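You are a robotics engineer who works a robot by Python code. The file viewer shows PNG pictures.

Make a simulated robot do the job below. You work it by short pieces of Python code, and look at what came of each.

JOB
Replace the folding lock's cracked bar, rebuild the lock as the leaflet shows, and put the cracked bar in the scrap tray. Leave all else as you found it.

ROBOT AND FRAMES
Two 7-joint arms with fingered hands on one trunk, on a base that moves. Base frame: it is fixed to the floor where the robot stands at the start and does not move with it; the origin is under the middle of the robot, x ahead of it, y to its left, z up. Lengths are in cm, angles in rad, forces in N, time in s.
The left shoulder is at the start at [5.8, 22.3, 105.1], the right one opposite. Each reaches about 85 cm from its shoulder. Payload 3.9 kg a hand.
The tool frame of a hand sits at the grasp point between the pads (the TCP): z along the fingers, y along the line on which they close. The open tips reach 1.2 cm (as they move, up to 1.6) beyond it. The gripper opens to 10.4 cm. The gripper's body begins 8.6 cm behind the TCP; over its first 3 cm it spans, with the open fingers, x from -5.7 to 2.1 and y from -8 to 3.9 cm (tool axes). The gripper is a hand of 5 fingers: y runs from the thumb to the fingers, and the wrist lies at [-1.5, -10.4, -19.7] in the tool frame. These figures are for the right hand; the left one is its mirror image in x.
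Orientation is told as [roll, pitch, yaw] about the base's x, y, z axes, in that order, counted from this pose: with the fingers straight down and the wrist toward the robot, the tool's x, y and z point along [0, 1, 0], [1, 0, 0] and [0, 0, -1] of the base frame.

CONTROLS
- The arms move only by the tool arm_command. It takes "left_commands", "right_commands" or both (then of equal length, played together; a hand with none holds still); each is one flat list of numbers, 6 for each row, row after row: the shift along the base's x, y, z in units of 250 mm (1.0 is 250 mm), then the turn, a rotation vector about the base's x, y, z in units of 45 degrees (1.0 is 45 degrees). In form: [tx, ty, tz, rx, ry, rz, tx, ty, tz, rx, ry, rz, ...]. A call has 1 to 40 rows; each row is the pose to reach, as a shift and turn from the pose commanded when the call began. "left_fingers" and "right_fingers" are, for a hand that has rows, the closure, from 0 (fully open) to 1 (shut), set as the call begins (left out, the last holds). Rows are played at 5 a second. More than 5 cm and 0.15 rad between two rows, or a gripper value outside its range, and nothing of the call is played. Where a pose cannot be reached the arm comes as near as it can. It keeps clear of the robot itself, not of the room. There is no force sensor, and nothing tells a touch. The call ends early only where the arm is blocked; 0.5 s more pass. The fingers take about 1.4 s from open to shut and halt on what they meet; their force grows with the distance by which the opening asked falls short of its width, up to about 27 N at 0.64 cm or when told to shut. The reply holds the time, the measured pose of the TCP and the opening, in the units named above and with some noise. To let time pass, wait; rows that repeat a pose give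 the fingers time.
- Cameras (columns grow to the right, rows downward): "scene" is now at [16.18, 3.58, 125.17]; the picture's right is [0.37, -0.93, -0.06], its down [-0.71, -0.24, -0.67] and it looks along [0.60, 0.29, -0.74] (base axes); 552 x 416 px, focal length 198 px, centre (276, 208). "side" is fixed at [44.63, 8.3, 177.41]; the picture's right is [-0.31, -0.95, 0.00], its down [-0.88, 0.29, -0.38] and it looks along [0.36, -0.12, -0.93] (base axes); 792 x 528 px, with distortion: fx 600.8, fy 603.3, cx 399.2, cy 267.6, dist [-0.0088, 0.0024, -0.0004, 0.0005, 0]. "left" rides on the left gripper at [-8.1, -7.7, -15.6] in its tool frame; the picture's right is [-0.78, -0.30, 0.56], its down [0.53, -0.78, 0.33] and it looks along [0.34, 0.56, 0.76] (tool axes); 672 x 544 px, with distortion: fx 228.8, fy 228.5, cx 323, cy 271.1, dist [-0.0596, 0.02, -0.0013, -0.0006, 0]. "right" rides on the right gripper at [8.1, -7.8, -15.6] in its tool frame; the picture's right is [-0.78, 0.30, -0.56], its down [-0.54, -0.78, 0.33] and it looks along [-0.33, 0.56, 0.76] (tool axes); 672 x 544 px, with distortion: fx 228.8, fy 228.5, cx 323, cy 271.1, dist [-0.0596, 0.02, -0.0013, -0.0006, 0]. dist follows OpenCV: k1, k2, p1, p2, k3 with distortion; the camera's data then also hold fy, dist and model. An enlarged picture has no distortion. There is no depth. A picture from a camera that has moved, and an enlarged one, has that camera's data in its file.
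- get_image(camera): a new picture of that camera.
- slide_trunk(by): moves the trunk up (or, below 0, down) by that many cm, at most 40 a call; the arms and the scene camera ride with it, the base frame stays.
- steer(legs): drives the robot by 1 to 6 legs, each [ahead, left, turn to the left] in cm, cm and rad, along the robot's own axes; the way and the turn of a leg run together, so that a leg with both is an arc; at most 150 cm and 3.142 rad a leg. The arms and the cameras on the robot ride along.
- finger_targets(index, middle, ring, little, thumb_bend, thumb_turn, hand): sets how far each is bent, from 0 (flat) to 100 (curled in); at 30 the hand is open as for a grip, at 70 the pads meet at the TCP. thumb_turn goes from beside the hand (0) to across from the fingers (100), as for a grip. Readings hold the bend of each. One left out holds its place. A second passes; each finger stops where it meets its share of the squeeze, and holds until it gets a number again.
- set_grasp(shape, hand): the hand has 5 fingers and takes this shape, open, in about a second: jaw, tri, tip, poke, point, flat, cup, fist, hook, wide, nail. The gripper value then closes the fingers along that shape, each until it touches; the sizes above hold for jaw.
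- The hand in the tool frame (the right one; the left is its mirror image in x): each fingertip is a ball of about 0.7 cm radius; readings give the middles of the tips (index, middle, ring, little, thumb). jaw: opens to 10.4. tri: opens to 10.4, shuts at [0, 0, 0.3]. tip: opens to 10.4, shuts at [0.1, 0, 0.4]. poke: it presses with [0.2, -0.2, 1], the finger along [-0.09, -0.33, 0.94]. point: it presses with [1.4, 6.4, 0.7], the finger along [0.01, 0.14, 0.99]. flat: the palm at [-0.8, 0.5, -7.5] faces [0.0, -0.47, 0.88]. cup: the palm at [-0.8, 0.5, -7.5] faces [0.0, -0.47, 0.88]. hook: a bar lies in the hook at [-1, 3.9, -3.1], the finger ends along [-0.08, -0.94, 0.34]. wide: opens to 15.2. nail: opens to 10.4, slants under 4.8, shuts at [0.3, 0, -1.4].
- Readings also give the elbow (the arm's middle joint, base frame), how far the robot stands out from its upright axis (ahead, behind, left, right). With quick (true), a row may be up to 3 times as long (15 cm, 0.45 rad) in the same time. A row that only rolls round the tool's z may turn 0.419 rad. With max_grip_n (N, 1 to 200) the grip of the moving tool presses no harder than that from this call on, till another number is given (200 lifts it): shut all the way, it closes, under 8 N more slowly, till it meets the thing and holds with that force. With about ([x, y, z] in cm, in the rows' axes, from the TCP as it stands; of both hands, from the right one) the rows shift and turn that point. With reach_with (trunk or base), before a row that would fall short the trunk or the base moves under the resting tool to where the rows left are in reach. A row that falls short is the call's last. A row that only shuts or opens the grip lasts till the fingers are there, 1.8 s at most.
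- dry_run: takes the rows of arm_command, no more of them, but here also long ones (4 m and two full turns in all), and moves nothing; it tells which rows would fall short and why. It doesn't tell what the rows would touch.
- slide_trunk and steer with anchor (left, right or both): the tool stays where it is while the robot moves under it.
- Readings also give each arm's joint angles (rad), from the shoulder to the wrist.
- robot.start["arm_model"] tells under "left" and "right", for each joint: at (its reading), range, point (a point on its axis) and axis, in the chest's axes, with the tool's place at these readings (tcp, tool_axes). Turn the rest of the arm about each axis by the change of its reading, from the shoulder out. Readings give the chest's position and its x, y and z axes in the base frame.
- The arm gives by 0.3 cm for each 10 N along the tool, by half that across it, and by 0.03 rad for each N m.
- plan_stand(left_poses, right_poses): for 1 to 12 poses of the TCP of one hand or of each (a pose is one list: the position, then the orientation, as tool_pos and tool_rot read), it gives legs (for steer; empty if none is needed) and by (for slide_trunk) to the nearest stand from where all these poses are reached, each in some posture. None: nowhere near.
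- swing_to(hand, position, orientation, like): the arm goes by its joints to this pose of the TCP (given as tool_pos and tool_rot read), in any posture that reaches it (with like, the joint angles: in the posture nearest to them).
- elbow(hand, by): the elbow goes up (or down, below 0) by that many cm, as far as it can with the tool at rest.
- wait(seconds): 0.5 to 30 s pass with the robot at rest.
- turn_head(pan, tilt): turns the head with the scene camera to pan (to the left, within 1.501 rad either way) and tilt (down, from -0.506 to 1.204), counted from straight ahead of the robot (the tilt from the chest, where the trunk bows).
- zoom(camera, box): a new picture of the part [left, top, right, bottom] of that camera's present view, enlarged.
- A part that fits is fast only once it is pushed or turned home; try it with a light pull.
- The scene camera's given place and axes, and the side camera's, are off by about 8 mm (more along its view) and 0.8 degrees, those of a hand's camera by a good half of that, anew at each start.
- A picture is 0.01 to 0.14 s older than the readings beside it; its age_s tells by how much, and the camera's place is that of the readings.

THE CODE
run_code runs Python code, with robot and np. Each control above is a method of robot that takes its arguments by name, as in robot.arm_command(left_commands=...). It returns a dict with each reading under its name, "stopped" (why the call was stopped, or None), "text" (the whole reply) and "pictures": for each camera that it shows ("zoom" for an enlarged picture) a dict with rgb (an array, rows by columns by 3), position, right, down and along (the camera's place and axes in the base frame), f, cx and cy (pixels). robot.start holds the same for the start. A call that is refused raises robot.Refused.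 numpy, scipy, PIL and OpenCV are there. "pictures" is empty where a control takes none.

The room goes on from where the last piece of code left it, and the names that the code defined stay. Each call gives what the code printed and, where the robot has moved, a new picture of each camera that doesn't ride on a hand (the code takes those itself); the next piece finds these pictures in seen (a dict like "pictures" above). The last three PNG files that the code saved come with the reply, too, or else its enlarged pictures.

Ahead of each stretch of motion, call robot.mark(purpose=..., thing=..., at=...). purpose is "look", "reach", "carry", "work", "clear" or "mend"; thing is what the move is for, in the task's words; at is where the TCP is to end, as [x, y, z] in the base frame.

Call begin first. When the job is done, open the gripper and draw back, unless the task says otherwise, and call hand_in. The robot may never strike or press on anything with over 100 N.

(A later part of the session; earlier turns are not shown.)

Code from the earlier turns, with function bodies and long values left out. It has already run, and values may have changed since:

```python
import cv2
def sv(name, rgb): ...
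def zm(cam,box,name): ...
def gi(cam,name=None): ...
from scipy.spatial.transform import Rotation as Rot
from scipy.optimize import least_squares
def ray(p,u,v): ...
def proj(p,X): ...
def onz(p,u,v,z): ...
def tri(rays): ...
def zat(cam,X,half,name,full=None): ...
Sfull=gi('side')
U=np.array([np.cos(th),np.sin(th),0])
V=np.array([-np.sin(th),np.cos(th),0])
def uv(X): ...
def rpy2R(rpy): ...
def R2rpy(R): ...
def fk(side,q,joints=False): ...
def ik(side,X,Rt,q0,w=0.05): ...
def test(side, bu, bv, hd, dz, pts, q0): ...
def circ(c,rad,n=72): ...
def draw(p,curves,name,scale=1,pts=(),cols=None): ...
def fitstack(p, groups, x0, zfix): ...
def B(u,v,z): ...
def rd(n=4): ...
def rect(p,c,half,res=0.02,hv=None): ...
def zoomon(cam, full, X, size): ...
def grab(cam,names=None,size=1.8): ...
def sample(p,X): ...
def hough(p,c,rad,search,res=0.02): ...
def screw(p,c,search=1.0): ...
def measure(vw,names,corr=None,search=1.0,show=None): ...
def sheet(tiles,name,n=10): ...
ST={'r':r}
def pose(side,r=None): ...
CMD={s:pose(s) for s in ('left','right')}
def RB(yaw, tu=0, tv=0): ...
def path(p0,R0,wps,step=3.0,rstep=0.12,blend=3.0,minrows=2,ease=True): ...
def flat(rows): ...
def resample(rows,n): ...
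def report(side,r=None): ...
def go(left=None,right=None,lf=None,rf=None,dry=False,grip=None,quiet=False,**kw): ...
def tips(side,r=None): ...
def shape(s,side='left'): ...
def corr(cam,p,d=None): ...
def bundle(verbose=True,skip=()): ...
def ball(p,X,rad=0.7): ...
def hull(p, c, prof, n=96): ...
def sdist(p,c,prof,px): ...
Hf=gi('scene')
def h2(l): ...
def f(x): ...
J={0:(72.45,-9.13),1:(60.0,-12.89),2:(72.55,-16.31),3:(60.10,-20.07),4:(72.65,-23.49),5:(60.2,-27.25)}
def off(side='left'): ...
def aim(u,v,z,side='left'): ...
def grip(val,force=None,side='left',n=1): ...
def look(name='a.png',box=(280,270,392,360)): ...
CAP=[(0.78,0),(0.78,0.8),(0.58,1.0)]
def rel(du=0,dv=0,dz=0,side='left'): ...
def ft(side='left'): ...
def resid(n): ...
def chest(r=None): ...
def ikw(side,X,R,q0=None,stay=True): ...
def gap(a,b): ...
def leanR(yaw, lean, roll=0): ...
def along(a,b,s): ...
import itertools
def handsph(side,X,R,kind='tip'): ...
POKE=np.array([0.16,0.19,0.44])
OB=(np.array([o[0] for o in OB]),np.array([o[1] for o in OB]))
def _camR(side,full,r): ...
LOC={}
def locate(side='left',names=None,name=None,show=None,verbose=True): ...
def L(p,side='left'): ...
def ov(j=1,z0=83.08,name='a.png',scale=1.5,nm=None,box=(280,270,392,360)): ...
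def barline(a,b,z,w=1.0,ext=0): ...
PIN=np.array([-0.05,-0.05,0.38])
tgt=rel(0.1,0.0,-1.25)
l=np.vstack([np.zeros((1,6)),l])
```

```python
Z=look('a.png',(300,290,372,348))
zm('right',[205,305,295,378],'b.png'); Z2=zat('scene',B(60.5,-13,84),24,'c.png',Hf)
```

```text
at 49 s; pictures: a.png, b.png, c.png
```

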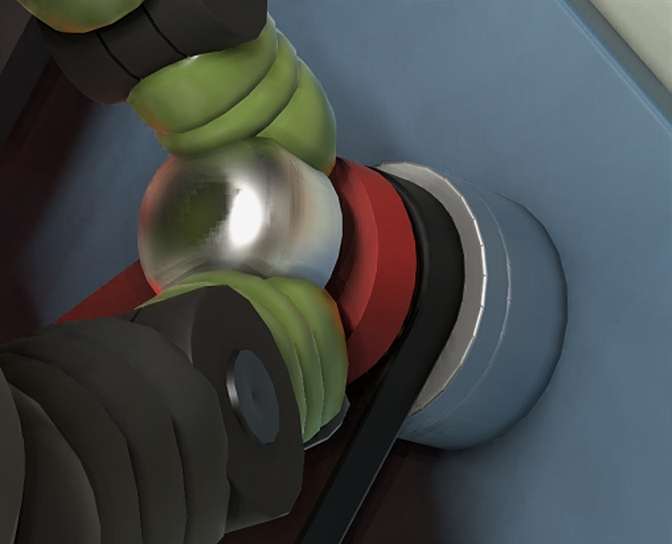

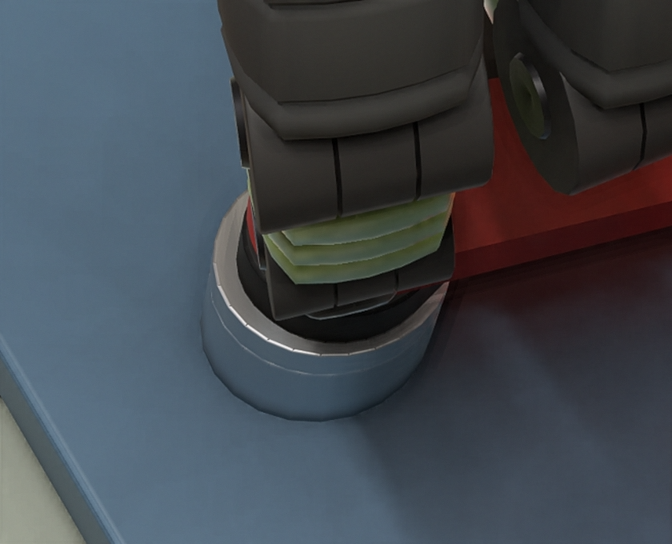

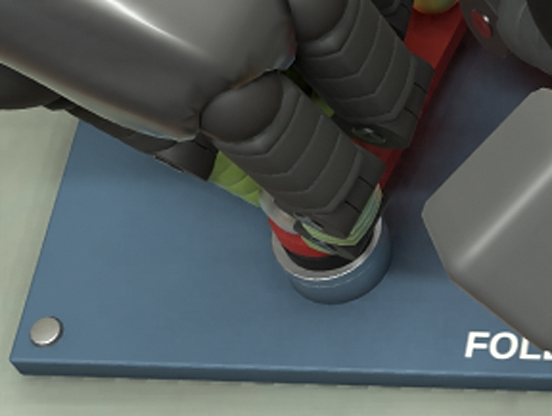

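```python
robot.mark(purpose="work", thing="cap", at=[float(x) for x in B(*J[1],85.4)])
go(left=[(rel(-0.05,0,0.4),)],lf=1.0,grip=8,step=0.15,ease=False); ft()
Z=ov(z0=83.4)
```

```text
left t 50.5 uvz [ 60.105 -13.078  84.19 ] yaw -106.0 err [ 0.04  -0.066  0.284] [ 0.005  0.    -0.001] w 0.72 stop None
[-0.2, 0.85, 0.41] [0.71, -0.18, -5.76] [0.19, -0.97, 0.18] [69.0, 100.0, 100.0, 100.0, 67.0, 100.0]
locate ['sNL', 'sFL', 'bNL'] rms 0.2 tool [ 59.984 -12.927  84.168] minus reading [-0.121  0.151 -0.022] [ 0.001 -0.     0.002] cam shift [ 0.122  0.091 -0.069]
index [ 59.603 -13.749  83.835] thumb [ 60.449 -12.076  83.906] mid [ 60.026 -12.912  83.87 ]
at 50 s; pictures: scene, side, a.png
```

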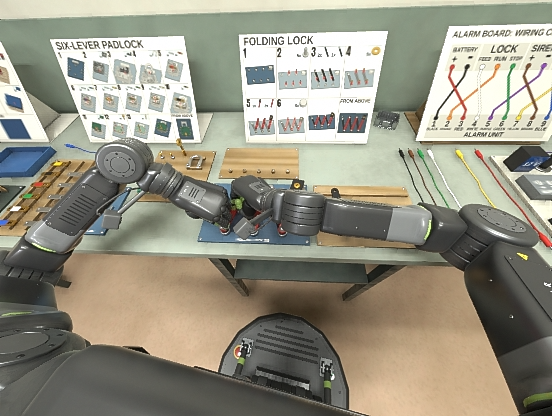

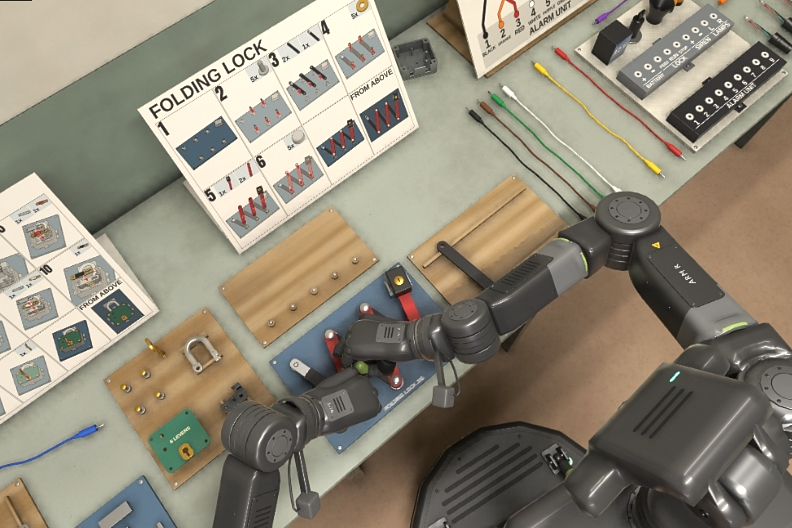

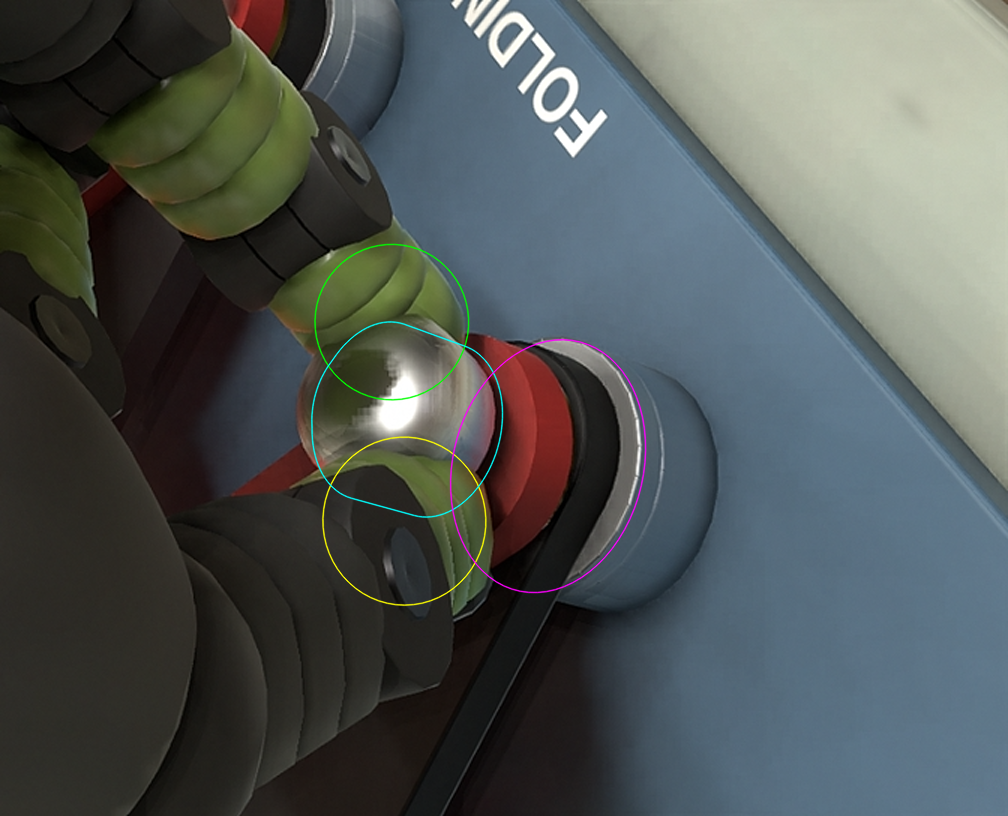

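```python
go(left=[(rel(0,0,1.6),)],step=0.5,ease=False); ft()
Z=ov(z0=85.0,box=(280,265,400,362))
zm('right',[195,290,305,380],'b.png');
```

```text
left t 51.8 uvz [ 60.131 -12.928  85.81 ] yaw -106.0 err [0.066 0.085 0.304] [ 0.005  0.    -0.001] w 0.45 stop None
[-0.18, 1.32, 0.57] [0.85, -0.25, -5.48] [0.12, -1.26, 0.31] [64.0, 98.0, 100.0, 100.0, 68.0, 100.0]
locate ['sNL', 'sFL', 'bNL', 'sNR', 'rNL'] rms 0.2 tool [ 60.029 -12.874  85.682] minus reading [-0.102  0.054 -0.128] [-0.001 -0.001  0.001] cam shift [ 0.031  0.06  -0.026]
index [ 59.557 -14.174  85.25 ] thumb [ 60.52  -11.748  85.246] mid [ 60.038 -12.961  85.248]
at 52 s; pictures: scene, side, a.png, b.png
```

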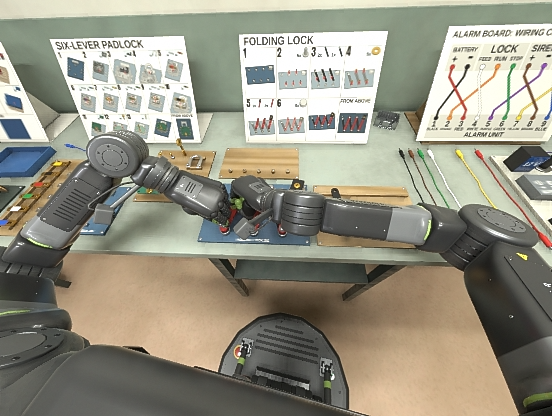

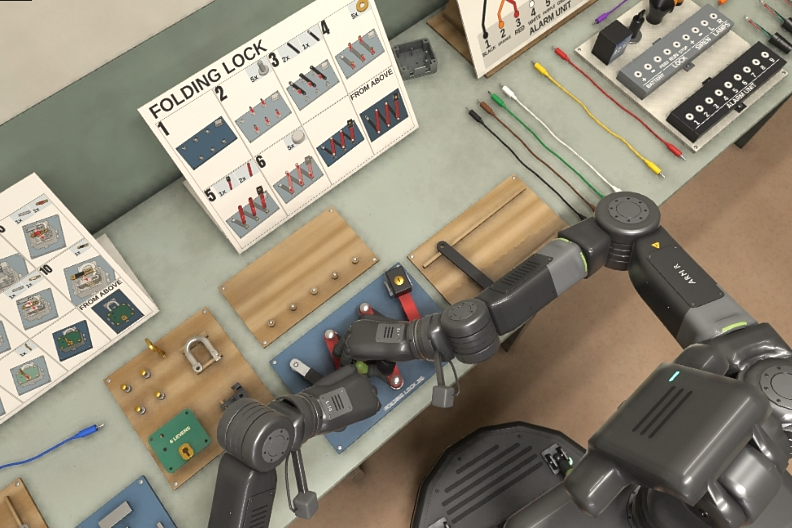

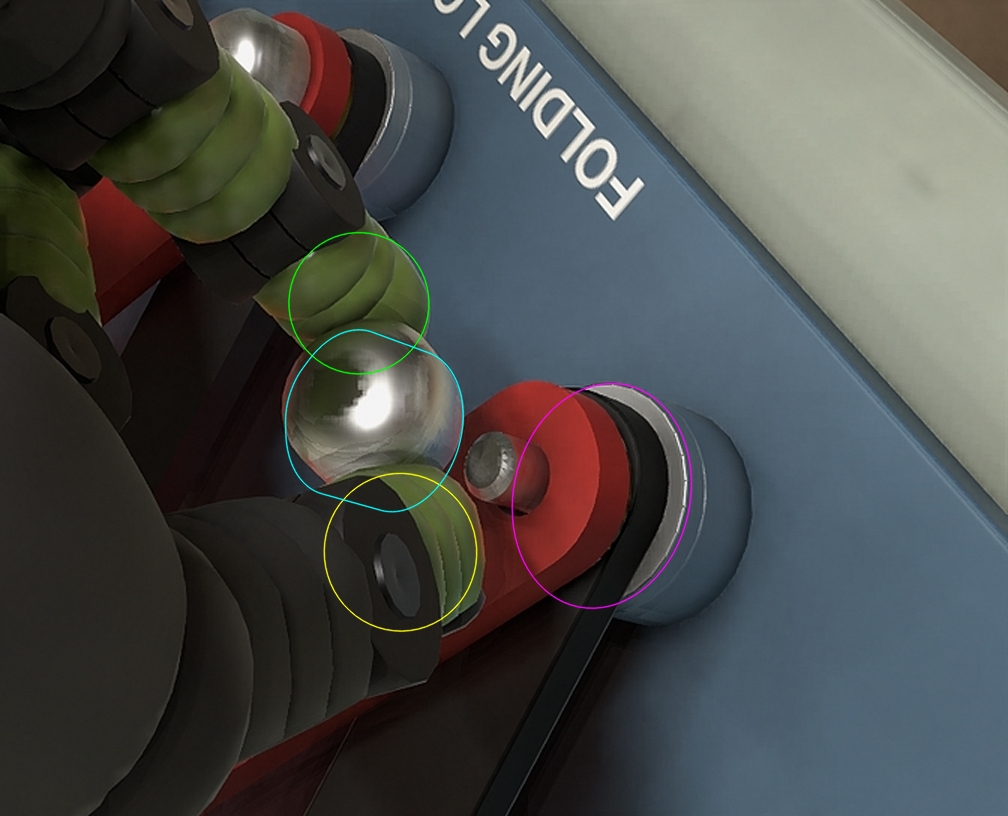

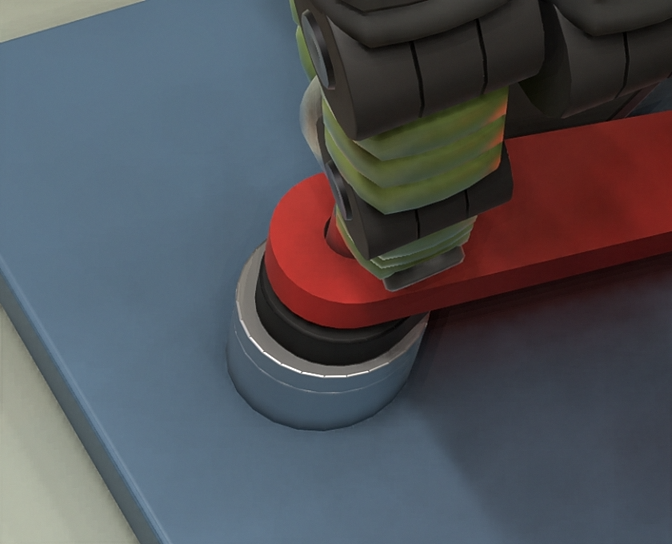

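```python
res=[]
for yaw,lean,roll in itertools.product((10,20,30,42),(23,28),(-15,-5,5,19)):
    R=leanR(yaw,lean,roll)
    q,e,mg,pts=ikw('right',B(*along(1,2,6),83.7)-R@POKE,R)
    if e>0.05 or mg<0.1: continue
    hs=handsph('right',B(*along(1,2,6),83.65)-R@POKE,R,'poke')
    res.append(([round(gap(hs,handsph('left',B(*J[2],83.5)-leanR(-105,7,ro)@PIN,leanR(-105,7,ro))),1) for ro in (-8,0,8)],yaw,lean,roll,round(mg,2),round(gap(hs,OB),1),uv(pts[3]).round(0)))
for x in sorted(res,key=lambda t:-t[0][1])[:12]: print(x)
print('leaflet foot',uv(onz(corr('side',Sfull),241,252,80.0)),uv(onz(corr('side',Sfull),416,129,80.0)))
for k,px in {'key':(147,343),'shackle':(200,340)}.items(): print(k,uv(onz(corr('side',Sfull),*px,84)))
print(uv(ST['r']['left_elbow']))
```

```text
([3.2, 2.6, 1.9], 10, 28, 5, 0.16, 1.2, array([ 57., -46., 110.]))
([3.4, 2.6, 1.5], 20, 28, -15, 0.13, 0.9, array([ 57., -45., 110.]))
([3.1, 2.3, 1.5], 10, 23, -5, 0.12, 1.2, array([ 57., -44., 111.]))
([2.7, 2.2, 1.4], 10, 23, 5, 0.19, 1.3, array([ 57., -47., 110.]))
([3.1, 2.2, 1.2], 20, 23, -15, 0.13, 1.1, array([ 57., -45., 111.]))
([2.5, 2.0, 1.5], 10, 23, 19, 0.15, 1.3, array([ 58., -50., 109.]))
([2.8, 2.0, 1.2], 20, 28, -5, 0.16, 1.1, array([ 57., -47., 110.]))
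([2.8, 1.9, 0.8], 30, 23, -15, 0.21, 1.2, array([ 57., -48., 110.]))
([2.5, 1.7, 0.9], 20, 23, -5, 0.22, 1.2, array([ 57., -48., 110.]))
([2.0, 1.4, 0.6], 20, 23, 5, 0.18, 1.3, array([ 58., -51., 109.]))
([2.0, 1.2, 0.3], 30, 23, -5, 0.16, 1.2, array([ 58., -51., 108.]))
([1.6, 0.6, -0.4], 42, 23, -5, 0.1, 1.2, array([ 57., -56., 103.]))
leaflet foot [ 95.875 -13.287  80.   ] [ 96.279 -54.229  80.   ]
key [89.956  7.585 84.   ]
shackle [84.987  0.646 84.   ]
[44.338 19.849 90.55 ]
at 52 s; pictures: none, as the robot has not moved
```

```python
def clear(lrows=None,rrows=None,lk='tip',rk='poke'):
    n=max(len(x) for x in (lrows,rrows) if x is not None); out=[]
    for i in range(n):
        hs=[]
        for s,x,k in (('left',lrows,lk),('right',rrows,rk)):
            row=np.zeros(6) if x is None else (x if len(x)==n else resample(x,n))[i]
            hs.append(handsph(s,CMD[s][0]+row[:3],Rot.from_rotvec(row[3:]).as_matrix()@CMD[s][1],k))
        out.append(round(gap(*hs),1))
    return out
robot.mark(purpose="carry", thing="cap", at=[float(x) for x in B(86.5,-11,81.7)])
ST['r']=robot.elbow(hand='left',by=7); report('left'); print(uv(ST['r']['left_elbow']))
Rc=leanR(-100,7,8); Rh2=leanR(16,25,8); Xh2=B(*along(1,2,6),83.8)-Rh2@POKE
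l=path(*CMD['left'],[(B(60.5,-10.5,88),),(B(70,-7,88.5),),(B(86,-10.5,86),Rc),(B(86.5,-11,82.6),)],step=3.2)
rr2=path(*CMD['right'],[(rel(0,0,0.85,'right'),),(Xh2-B(-0.1,-0.05,0.1)+[0,0,0.05],Rh2)],step=0.5,rstep=0.07,blend=0.3)
k=5; rr2=np.vstack([np.zeros((k,6)),resample(rr2,len(l)-k)])
print(len(l),clear(l,rr2)); go(left=l,right=rr2,dry=True)
```

```text
left t 52.9 uvz [ 60.181 -12.936  85.77 ] yaw -106.0 err [0.116 0.076 0.264] [ 0.005  0.    -0.001] w 0.46 stop None
[43.999 22.175 96.88 ]
13 [1.0, 2.0, 2.3, 2.5, 2.8, 3.9, 5.2, 7.2, 9.5, 12.1, 14.7, 15.4, 15.4]
13 rows: every row is in reach
left fingertips at the last pose, as now bent (base frame): [[84.7, 19.7, 82.5], [84.5, 21.6, 88.2], [86.0, 22.3, 89.1], [87.1, 22.7, 89.9], [84.6, 21.6, 82.4]]
right fingertips at the last pose, as now bent (base frame): [[66.0, 9.7, 83.8], [65.5, 7.1, 88.0], [66.0, 5.4, 88.3], [66.4, 4.1, 88.7], [64.7, 8.5, 87.6]]
at 53 s; pictures: scene, side
```

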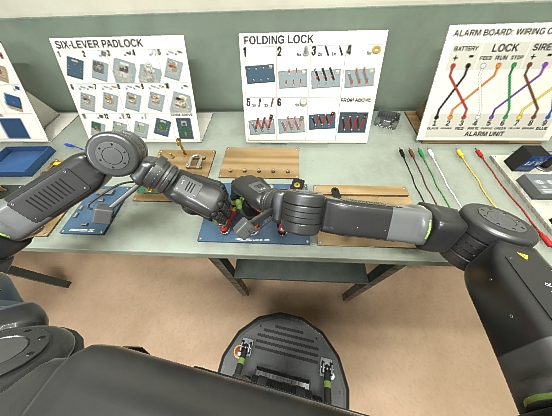

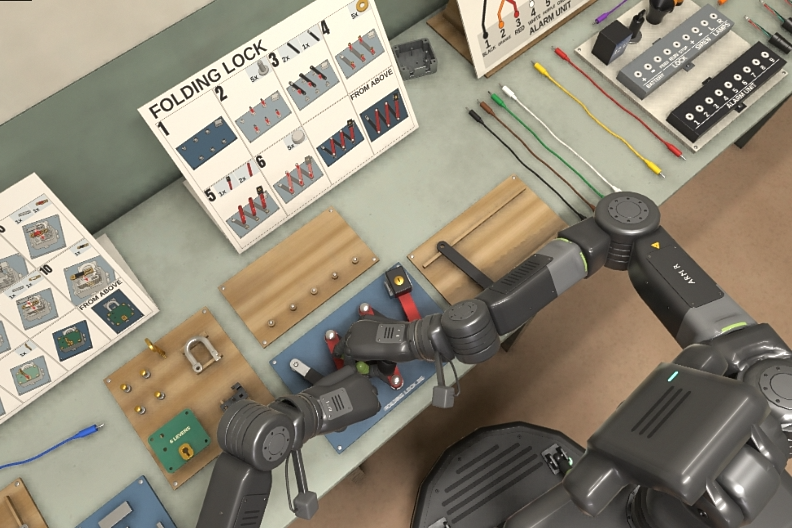

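```python
go(left=l,right=rr2); ft(); r=ST['r']; print(uv(r['left_elbow']),uv(r['right_elbow']),r['right_joint angles'])
Xt,Rt=locate(name='L9'); Z=look(box=(280,265,400,362))
print('right tip',uv(tips('right')[0]))
```

```text
left t 56.3 uvz [ 86.686 -11.167  82.56 ] yaw -101.4 err [ 0.186 -0.167 -0.04 ] [ 0.002 -0.003 -0.007] w 0.35 stop None
right t 56.3 uvz [ 65.589 -14.809  84.17 ] yaw 12.1 err [-0.011 -0.098  0.127] [ 0.001 -0.001 -0.004] w 0.0 stop None
[-0.1, 0.9, 0.44] [0.99, -0.29, -5.59] [0.04, -0.96, 0.3] [67.0, 99.0, 100.0, 100.0, 68.0, 100.0]
[58.819  8.517 94.89 ] [ 57.325 -52.104  99.78 ] [1.581, -0.047, -1.724, 1.997, -2.866, 1.538, -1.353]
locate ['sFL', 'bNL', 'rFL'] rms 0.2 tool [ 86.464 -11.013  82.53 ] minus reading [-0.222  0.154 -0.03 ] [-0.     0.001  0.004] cam shift [-0.036  0.098 -0.036]
right tip [ 65.431 -14.542  83.907]
at 56 s; pictures: scene, side, a.png
```

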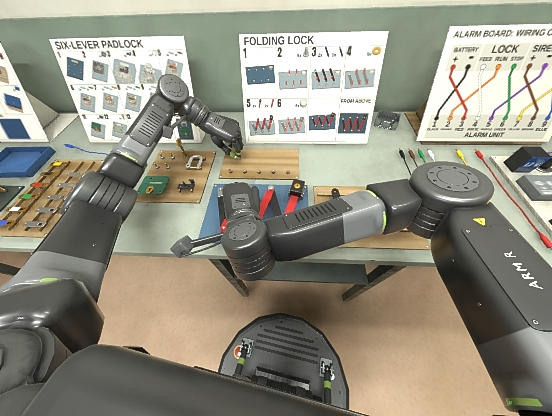

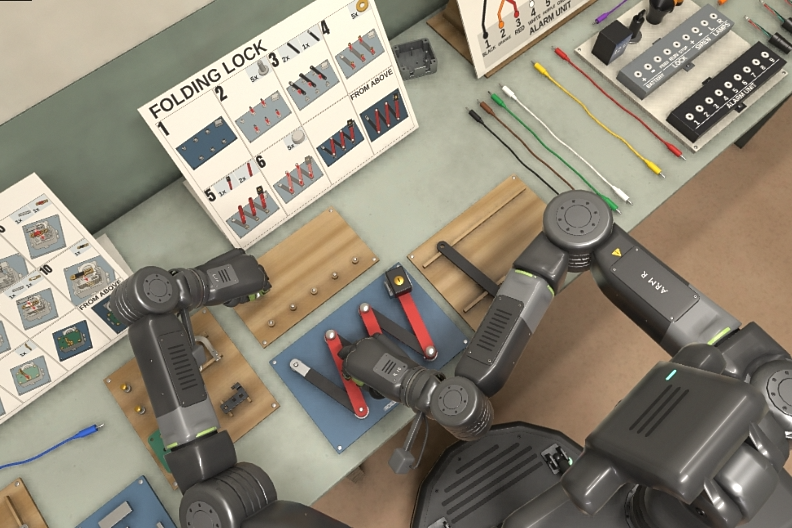

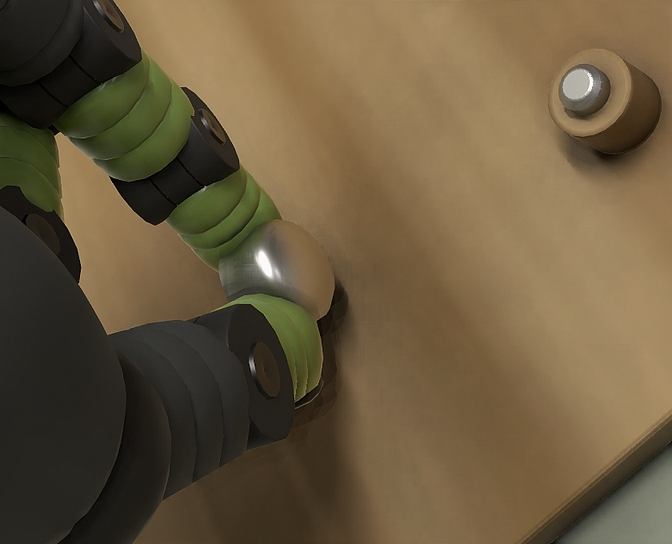

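```python
Hf=gi('scene'); Zh=zat('scene',B(86.5,-11,82),20,'b.png',Hf)
Z=look(box=(305,295,360,340))
tp=np.array(ST['r']['left_fingertips'])@Rt.T+Xt; print(uv(tp[0]),uv(tp[4]))
c=Xt+B(0,0,-1.2)
p=L(Z); draw(p,[hull(p,c,CAP)],'a.png',1.2); p=corr('scene',Zh); draw(p,[hull(p,c,CAP),ball(p,tp[0]),ball(p,tp[4])],'b.png',2)
```

```text
[ 86.245 -11.936  82.191] [ 86.722 -10.128  82.125]
at 56 s; pictures: a.png, b.png
```

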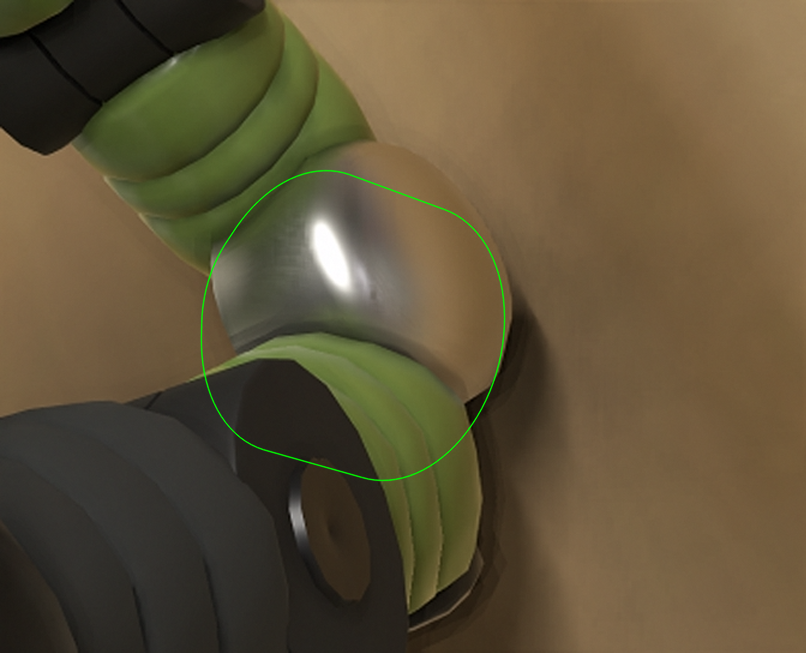

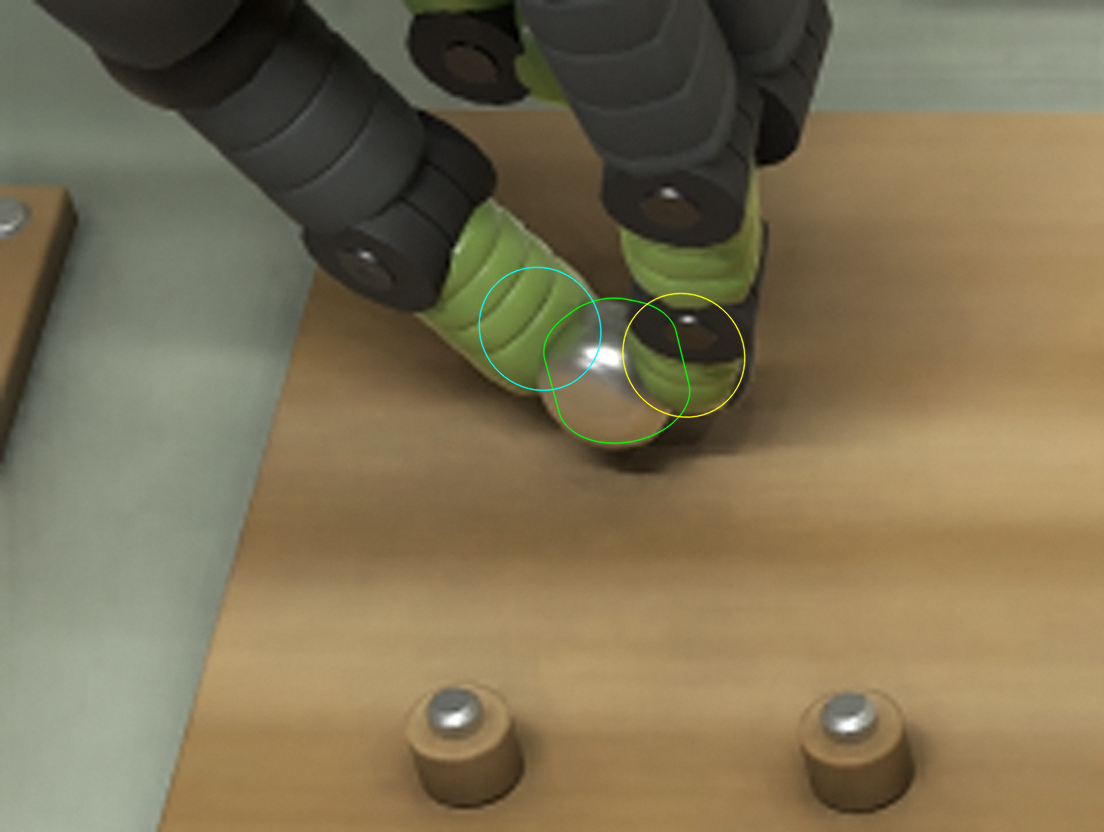

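```python
go(left=[(rel(0,0,-0.75),)],lf=1.0,grip=3,step=0.25,ease=False); ft()
Z=look('a.png',box=(300,290,372,348))
robot.mark(purpose="clear", thing="cap", at=[float(x) for x in B(86.5,-11,84)])
grip(0.76,n=2)
Z=look('b.png',box=(300,290,372,348)); Zh=zat('scene',B(86.5,-11,82),20,'c.png',Hf)
```

```text
left t 58.0 uvz [ 86.264 -11.123  82.13 ] yaw -101.2 err [-0.236 -0.123  0.28 ] [ 0.001 -0.002 -0.003] w 0.35 stop None
[-0.1, 0.9, 0.44] [0.93, -0.27, -5.42] [0.09, -1.08, 0.27] [68.0, 97.0, 99.0, 100.0, 68.0, 100.0]
left t 59.9 uvz [ 86.43 -11.08  82.09] yaw -101.1 err [-0.07 -0.08  0.24] [ 0.003 -0.003 -0.002] w 2.42 stop None
[0.01, 1.97, 0.46] [0.88, -0.4, -4.82] [-0.05, -2.32, 0.22] [59.0, 93.0, 95.0, 97.0, 60.0, 100.0]
at 60 s; pictures: scene, side, a.png, b.png, c.png
```

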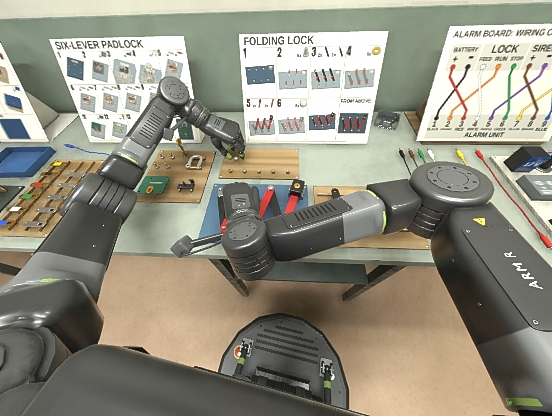

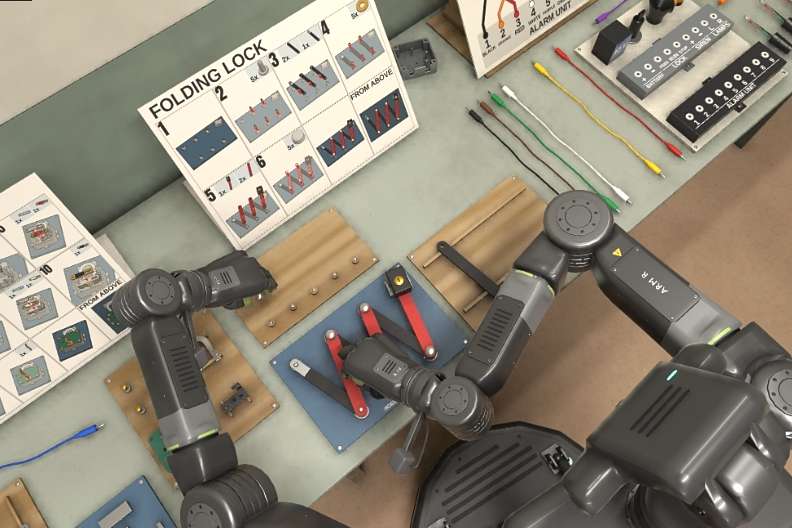

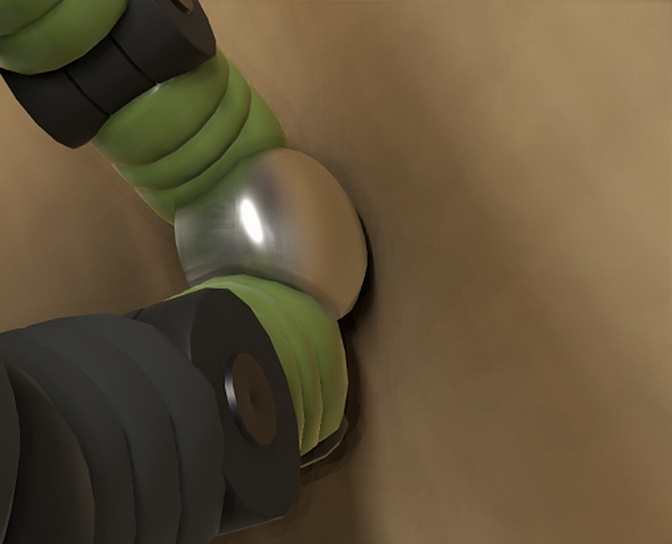

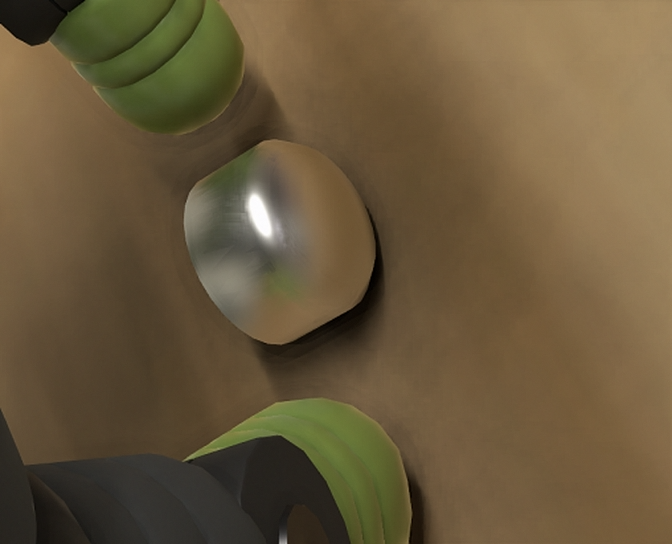

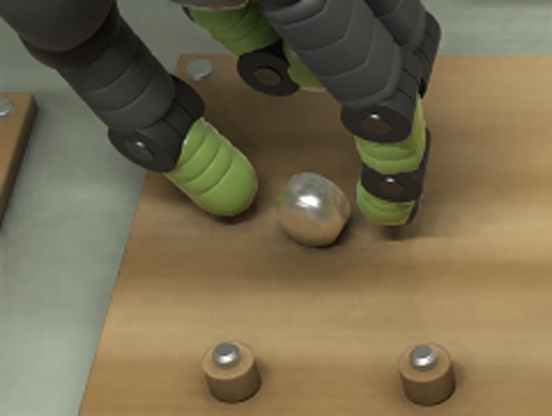

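```python
Xt,Rt=locate(name='L10')
def hull2(p,c,ax,prof,n=64,mid=0.5):
    ax=np.array(ax,float); ax/=np.linalg.norm(ax); a=np.cross(ax,[0.13,0.21,1.0] if abs(ax[2])<0.9 else [1,0,0]); a/=np.linalg.norm(a); b=np.cross(ax,a)
    t=np.linspace(0,2*np.pi,n,endpoint=False)[:,None]
    X=np.vstack([c+ax*(h-mid)+r_*(np.cos(t)*a+np.sin(t)*b) for r_,h in prof]); q=proj(p,X).astype(np.float32)
    i=cv2.convexHull(q,returnPoints=False)[:,0]; return X[np.r_[i,i[0]]]
def sd2(p,c,ax,prof,px):
    q=proj(p,hull2(p,c,ax,prof)).astype(np.float32); sc=np.linalg.norm(np.array(c)-p['position'])/p['f']
    return [cv2.pointPolygonTest(q,(float(u),float(v)),True)*sc for u,v in px]
def nj(f,x,h=0.004): return np.array([(f(x+h*e)-f(x-h*e))/(2*h) for e in np.eye(len(x))]).T
def axv(az,el): return B(np.cos(az)*np.cos(el),np.sin(az)*np.cos(el),np.sin(el))
def fitcap(views,c0,starts=None,prof=None):
    prof=prof or CAP; out=[]
    for az,el in (starts or [(a,e) for a in np.radians([0,60,120,180,240,300]) for e in np.radians([-50,0,55])]):
        f=lambda x:np.concatenate([sd2(p,x[:3],axv(*x[3:]),prof,px) for p,px in views])
        s=least_squares(f,np.r_[c0,az,el],jac=lambda x:nj(f,x),max_nfev=30); out.append((float(np.sqrt(np.mean(s.fun**2))),s.x))
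    out.sort(key=lambda t:t[0]); return out
pl=L(Z); ph=corr('scene',Zh)
pxl=[(184,215),(192,188),(225,164),(262,142),(285,141),(320,156),(352,189),(372,228),(375,258),(361,300),(330,321),(295,341),(272,344),(245,330),(215,297),(193,258)]
pxh=[(277,210),(284,186),(298,173),(322,175),(343,188),(350,208),(343,230),(328,244),(308,245),(286,234)]
o=fitcap([(pl,pxl),(ph,pxh)],B(86.3,-11.2,81.35))
for e,x in o[:6]: print(round(e,3),uv(x[:3]),uv(axv(*x[3:])))
x=o[0][1]; draw(pl,[hull2(pl,x[:3],axv(*x[3:]),CAP)],'a.png',1.2); draw(ph,[hull2(ph,x[:3],axv(*x[3:]),CAP)],'b.png',1.5)
zat('side',B(86.3,-11.2,81.35),30,'c.png',Sfull);
```

```text
locate ['sFL', 'bNL'] rms 0.1 tool [ 86.282 -11.036  82.087] minus reading [-0.148  0.043 -0.003] [ 0.002 -0.    -0.001] cam shift [ 0.003 -0.001  0.001]
0.02 [ 86.051 -11.082  81.266] [-0.988  0.125 -0.085]
0.031 [ 86.098 -11.051  81.347] [-0.446  0.373  0.814]
0.031 [ 86.098 -11.051  81.348] [-0.447  0.372  0.814]
0.031 [ 86.187 -11.126  81.185] [ 0.446 -0.37  -0.815]
0.031 [ 86.187 -11.126  81.185] [ 0.446 -0.371 -0.814]
0.034 [ 86.205 -11.107  81.277] [ 0.988 -0.151  0.024]
at 60 s; pictures: a.png, b.png, c.png
```

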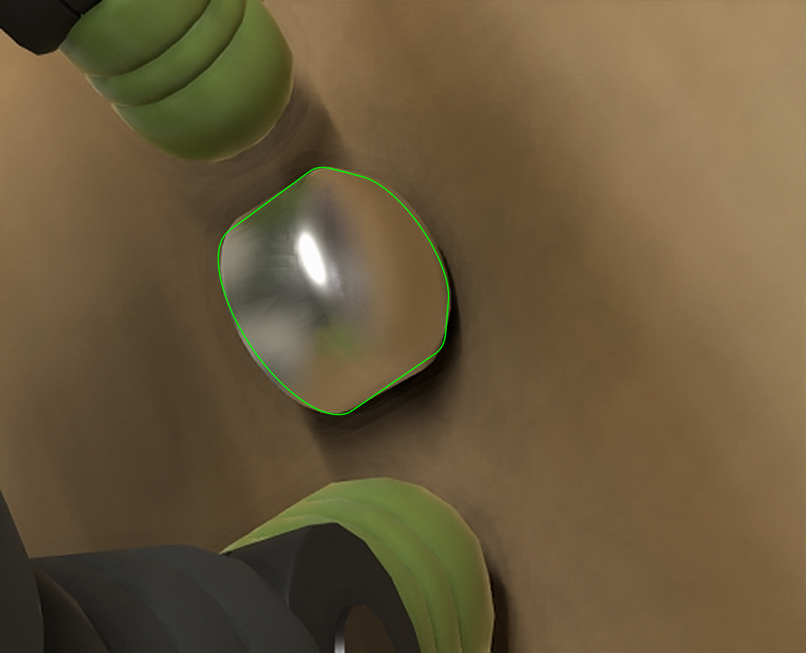

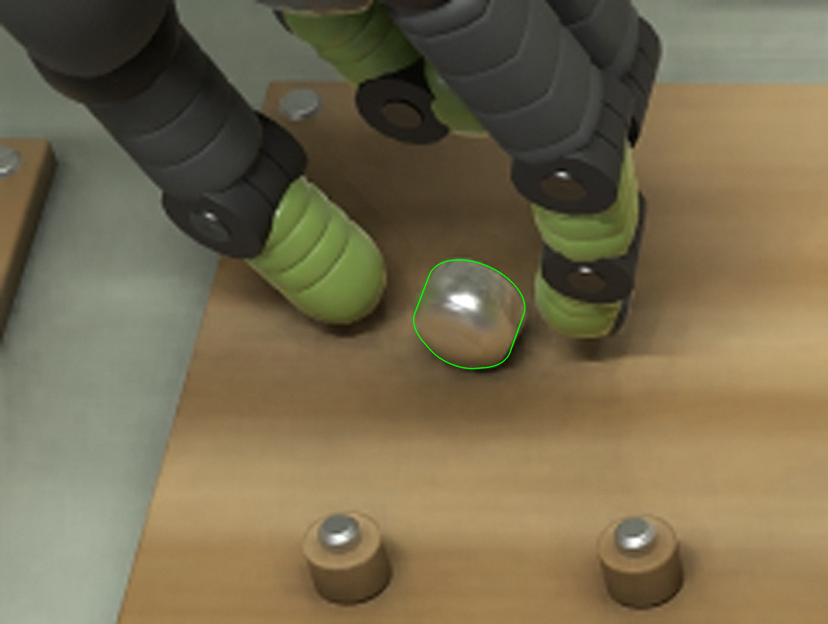

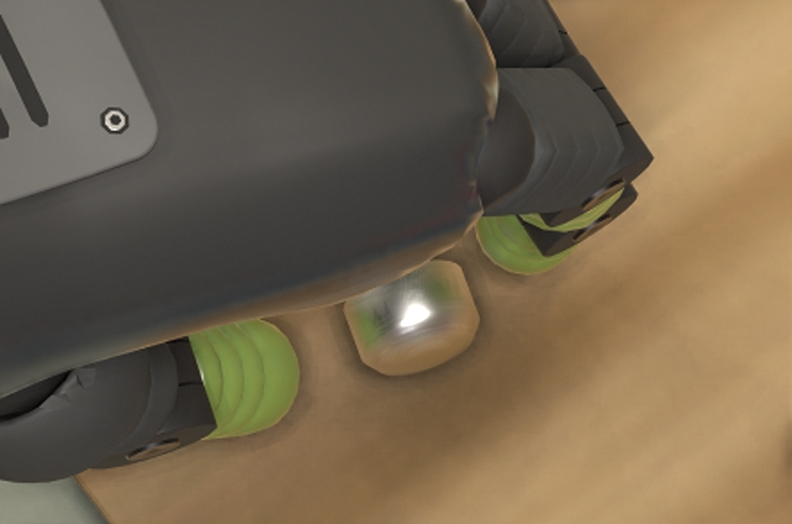

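```python
TL,e=tri([ray(corr('side',Sfull),138,108),ray(corr('scene',Hf),238,33)]); print('leaflet top left',uv(TL),e)
BL=B(95.9,-13.3,80); nl=np.cross(TL-BL,V); nl/=np.linalg.norm(nl); nl*=np.sign(-nl@U); print(uv(nl))
TR2,e=tri([ray(corr('side',Sfull),35,173),ray(corr('scene',Hf),184,35)]); print('padlock leaflet top right',uv(TR2),e,uv(onz(corr('side',Sfull),157,312,80)))
def toleaf(hs): return round(float(((hs[0]-BL)@nl-hs[1]).min()),1)
PIN=np.array([-0.03,-0.05,0.38])
for ro,u_ in ((35,85.9),(-20,85.5),(-25,85.5)):
    R=leanR(-92,5,ro); X=B(u_,-11.05,81.4)-R@PIN; hs=handsph('left',X,R); q,e,mg,pts=ikw('left',X,R)
    print(ro,'leaflet',toleaf(hs),'right hand',round(gap(hs,handsph('right',*pose('right'),'poke')),1),'lock',round(gap(hs,OB),1),'low',np.sort(hs[0][:,2]-hs[1])[:5],round(e,2),q,uv(pts[3]))
```

```text
leaflet top left [110.12  -12.601 106.874] [0.1546615840014177, 0.1546615840014386]
[-0.884  0.     0.468]
padlock leaflet top right [110.067   3.647 106.552] [0.13747463511917823, 0.13747463511921196] [95.568  4.142 80.   ]
35 leaflet 8.5 right hand 10.5 lock 7.1 low [80.472 80.786 81.61  81.867 83.013] 0.0 [ 0.951  0.917 -0.653  1.621  1.557 -0.997 -1.347] [50.887 16.031 91.496]
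-20 leaflet 5.2 right hand 17.2 lock 11.3 low [80.43  80.883 82.151 82.168 83.125] 0.06 [ 1.573  0.354 -1.011  0.227  1.793 -1.831 -1.4  ] [ 63.701  -1.471 101.126]
-25 leaflet 3.9 right hand 17.5 lock 11.4 low [80.432 80.88  82.108 82.125 82.779] 1.27 [ 1.587  0.312 -0.94   0.134  1.71  -1.882 -1.395] [ 63.945  -2.79  101.614]
at 60 s; pictures: none, as the robot has not moved
```

```python
robot.mark(purpose="mend", thing="cap", at=[float(x) for x in B(85.9,-11.05,81.7)])
R1=leanR(-92,4,42); OFF=LOC['left_tool'][0]-CMD['left'][0]; print(uv(OFF))
go(left=[(B(85.93,-11.07,81.46)-R1@PIN-OFF,R1)],rstep=0.1)
Xt,Rt=locate(name='L11'); tp=np.array(ST['r']['left_fingertips'])@Rt.T+Xt; print(uv(tp[0]),uv(tp[4]),uv((tp[0]+tp[4])/2))
Z=look(); p=L(Z); x=o[0][1]; draw(p,[ball(p,tp[0]),ball(p,tp[4]),hull2(p,x[:3],axv(*x[3:]),CAP)],'a.png',1.3)
zat('side',B(86.3,-11.2,81.35),30,'c.png',Sfull);
```

```text
[-0.218 -0.036  0.237]
left t 62.2 uvz [ 85.654 -11.092  81.95 ] yaw -94.6 err [-0.26  -0.044  0.423] [-0.    -0.004  0.002] w 2.26 stop None
locate ['sFL', 'bNL'] rms 0.1 tool [ 85.752 -10.988  81.705] minus reading [ 0.098  0.105 -0.245] [ 0.001 -0.002 -0.003] cam shift [-0.016  0.089 -0.106]
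[ 85.903 -12.992  81.476] [86.214 -8.939 81.454] [ 86.059 -10.966  81.465]
at 62 s; pictures: scene, side, a.png, c.png
```

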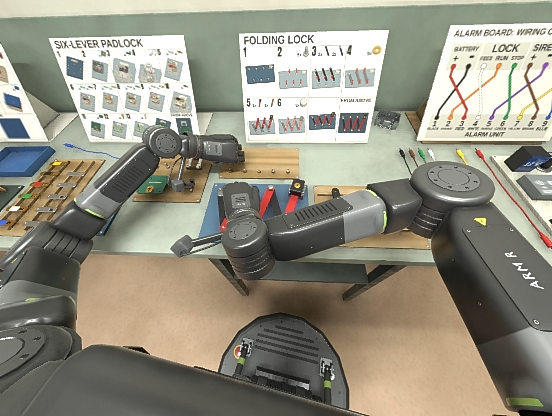

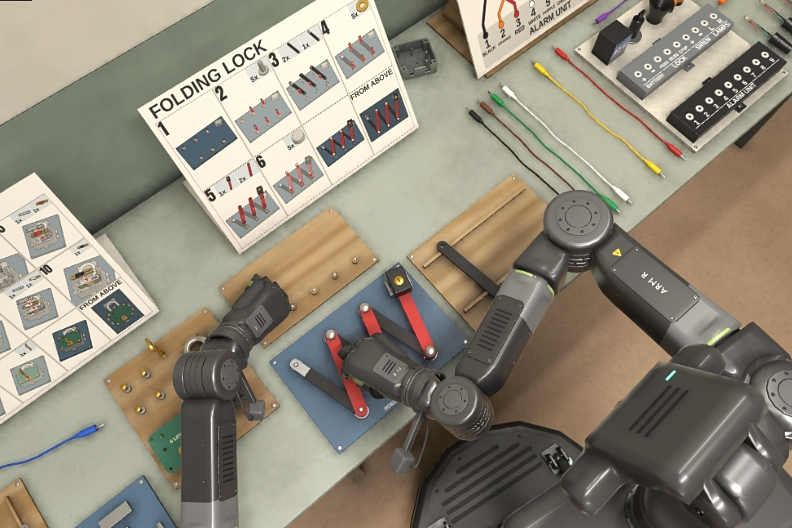

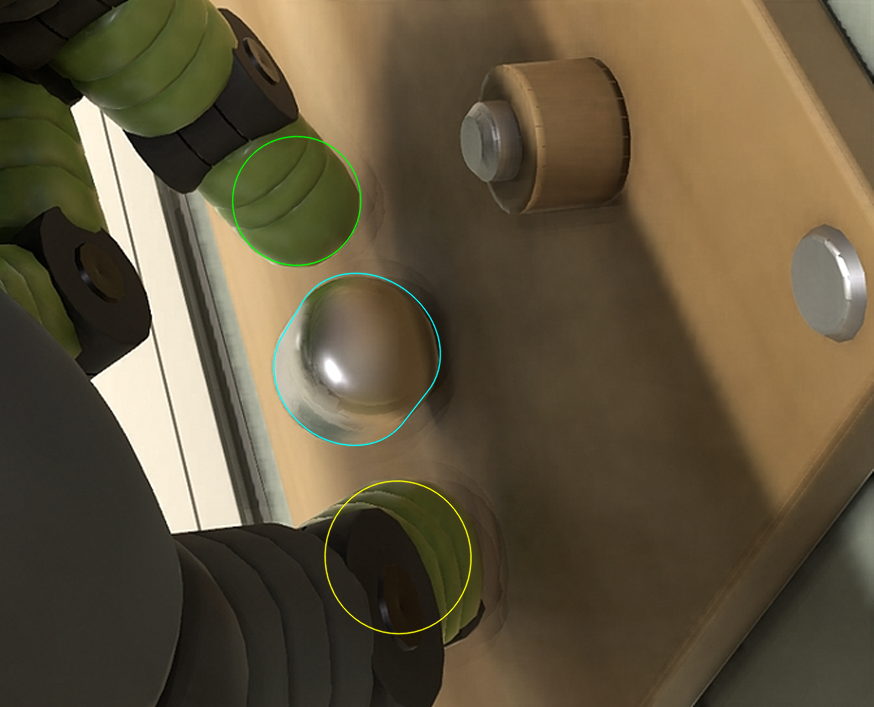

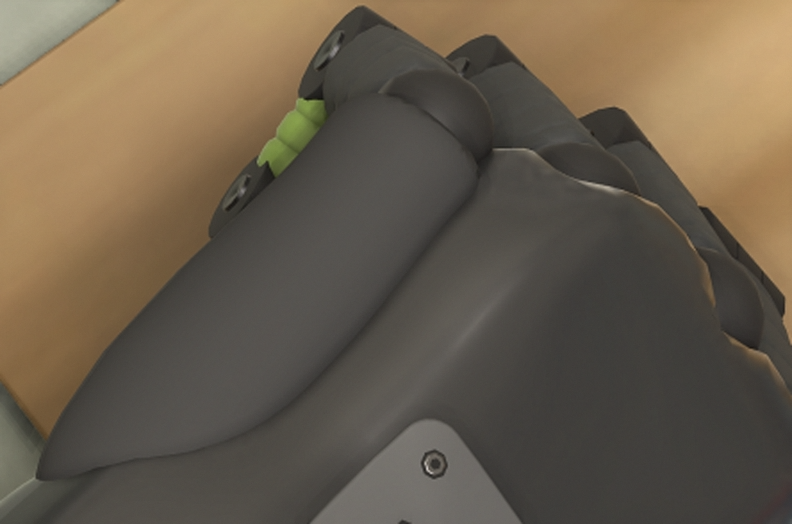

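```python
go(left=[(rel(0,-0.06,-0.08),)],lf=0.88,grip=3,minrows=5,ease=False); ft()
Z=look('a.png',box=(295,285,379,353))
go(left=[(rel(0,0,0.7),)],step=0.35,ease=False); ft()
Z=look('b.png',box=(295,285,379,353))
```

```text
left t 63.9 uvz [ 85.8   -11.074  81.67 ] yaw -94.7 err [-0.113  0.035  0.223] [-0.001 -0.003  0.   ] w 1.34 stop None
[-0.15, 1.2, 0.36] [0.8, -0.41, -5.21] [0.28, -1.53, 0.32] [66.0, 96.0, 98.0, 99.0, 65.0, 100.0]
left t 65.1 uvz [ 85.817 -11.198  82.24 ] yaw -94.8 err [-0.097 -0.089  0.093] [-0.001 -0.001 -0.002] w 1.26 stop None
[-0.11, 1.31, 0.36] [0.8, -0.41, -5.21] [0.14, -1.41, 0.35] [65.0, 96.0, 98.0, 99.0, 65.0, 100.0]
at 65 s; pictures: scene, side, a.png, b.png
```

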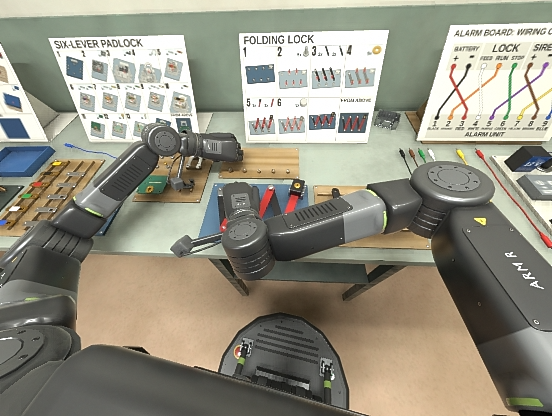

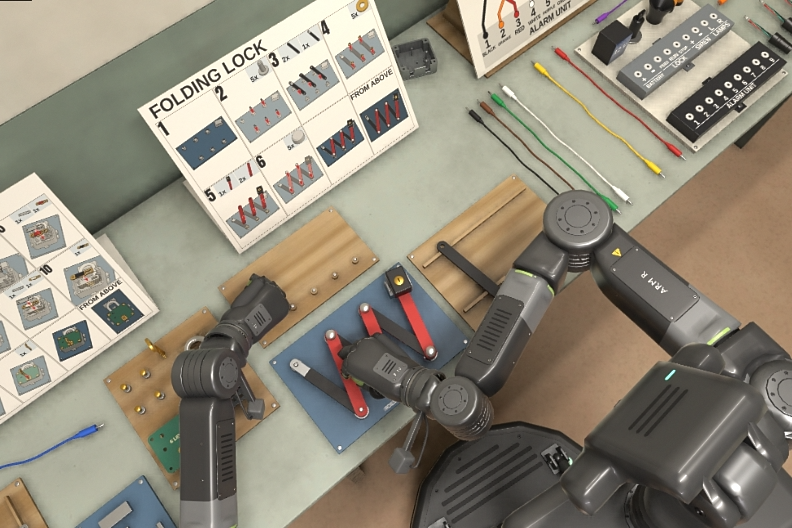

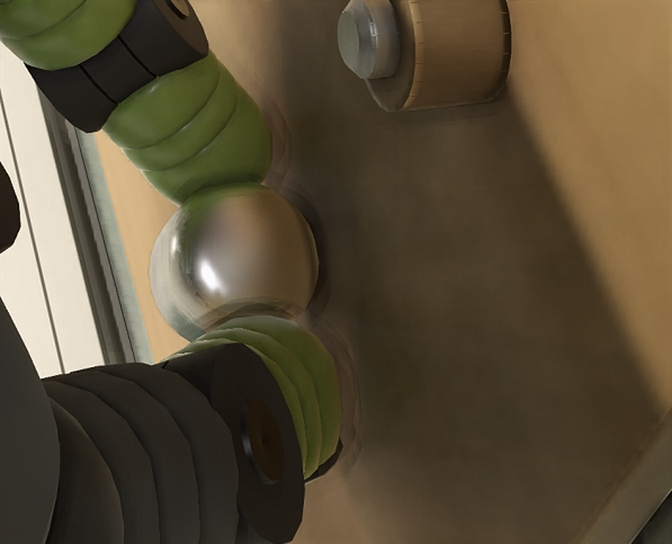

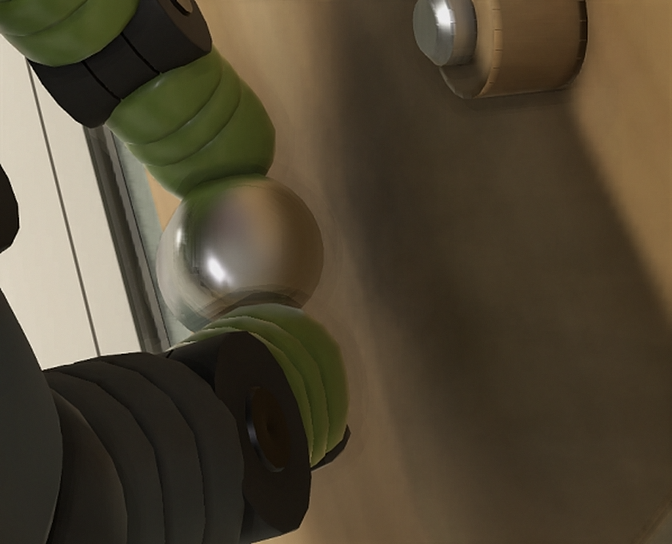

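```python
R2=leanR(-92,4,-12); OFF=B(-0.12,0.0,0.15)
go(left=[(B(85.6,-11.0,82.0)-R2@PIN-OFF,R2),(B(85.6,-11.0,81.4)-R2@PIN-OFF,)],rstep=0.11,step=0.35,blend=0.3); ft()
Z=look('a.png',box=(295,285,379,353))
grip(0.76,n=2)
Z=look('b.png',box=(295,285,379,353)); Zh=zat('scene',B(85.6,-11,82),20,'c.png',Hf)
```

```text
left t 68.0 uvz [ 85.824 -11.04   81.88 ] yaw -91.4 err [-0.004 -0.013  0.262] [ 0.006 -0.002 -0.003] w 1.31 stop None
[-0.11, 1.31, 0.36] [0.84, -0.34, -5.06] [0.14, -1.41, 0.35] [65.0, 96.0, 97.0, 98.0, 64.0, 100.0]
left t 69.4 uvz [ 85.762 -11.145  82.03 ] yaw -91.4 err [-0.066 -0.118  0.412] [ 0.006 -0.002 -0.003] w 2.68 stop None
[-0.06, 1.8, 0.43] [0.84, -0.34, -5.06] [0.02, -1.98, 0.16] [61.0, 95.0, 97.0, 98.0, 58.0, 100.0]
at 69 s; pictures: scene, side, a.png, b.png, c.png
```

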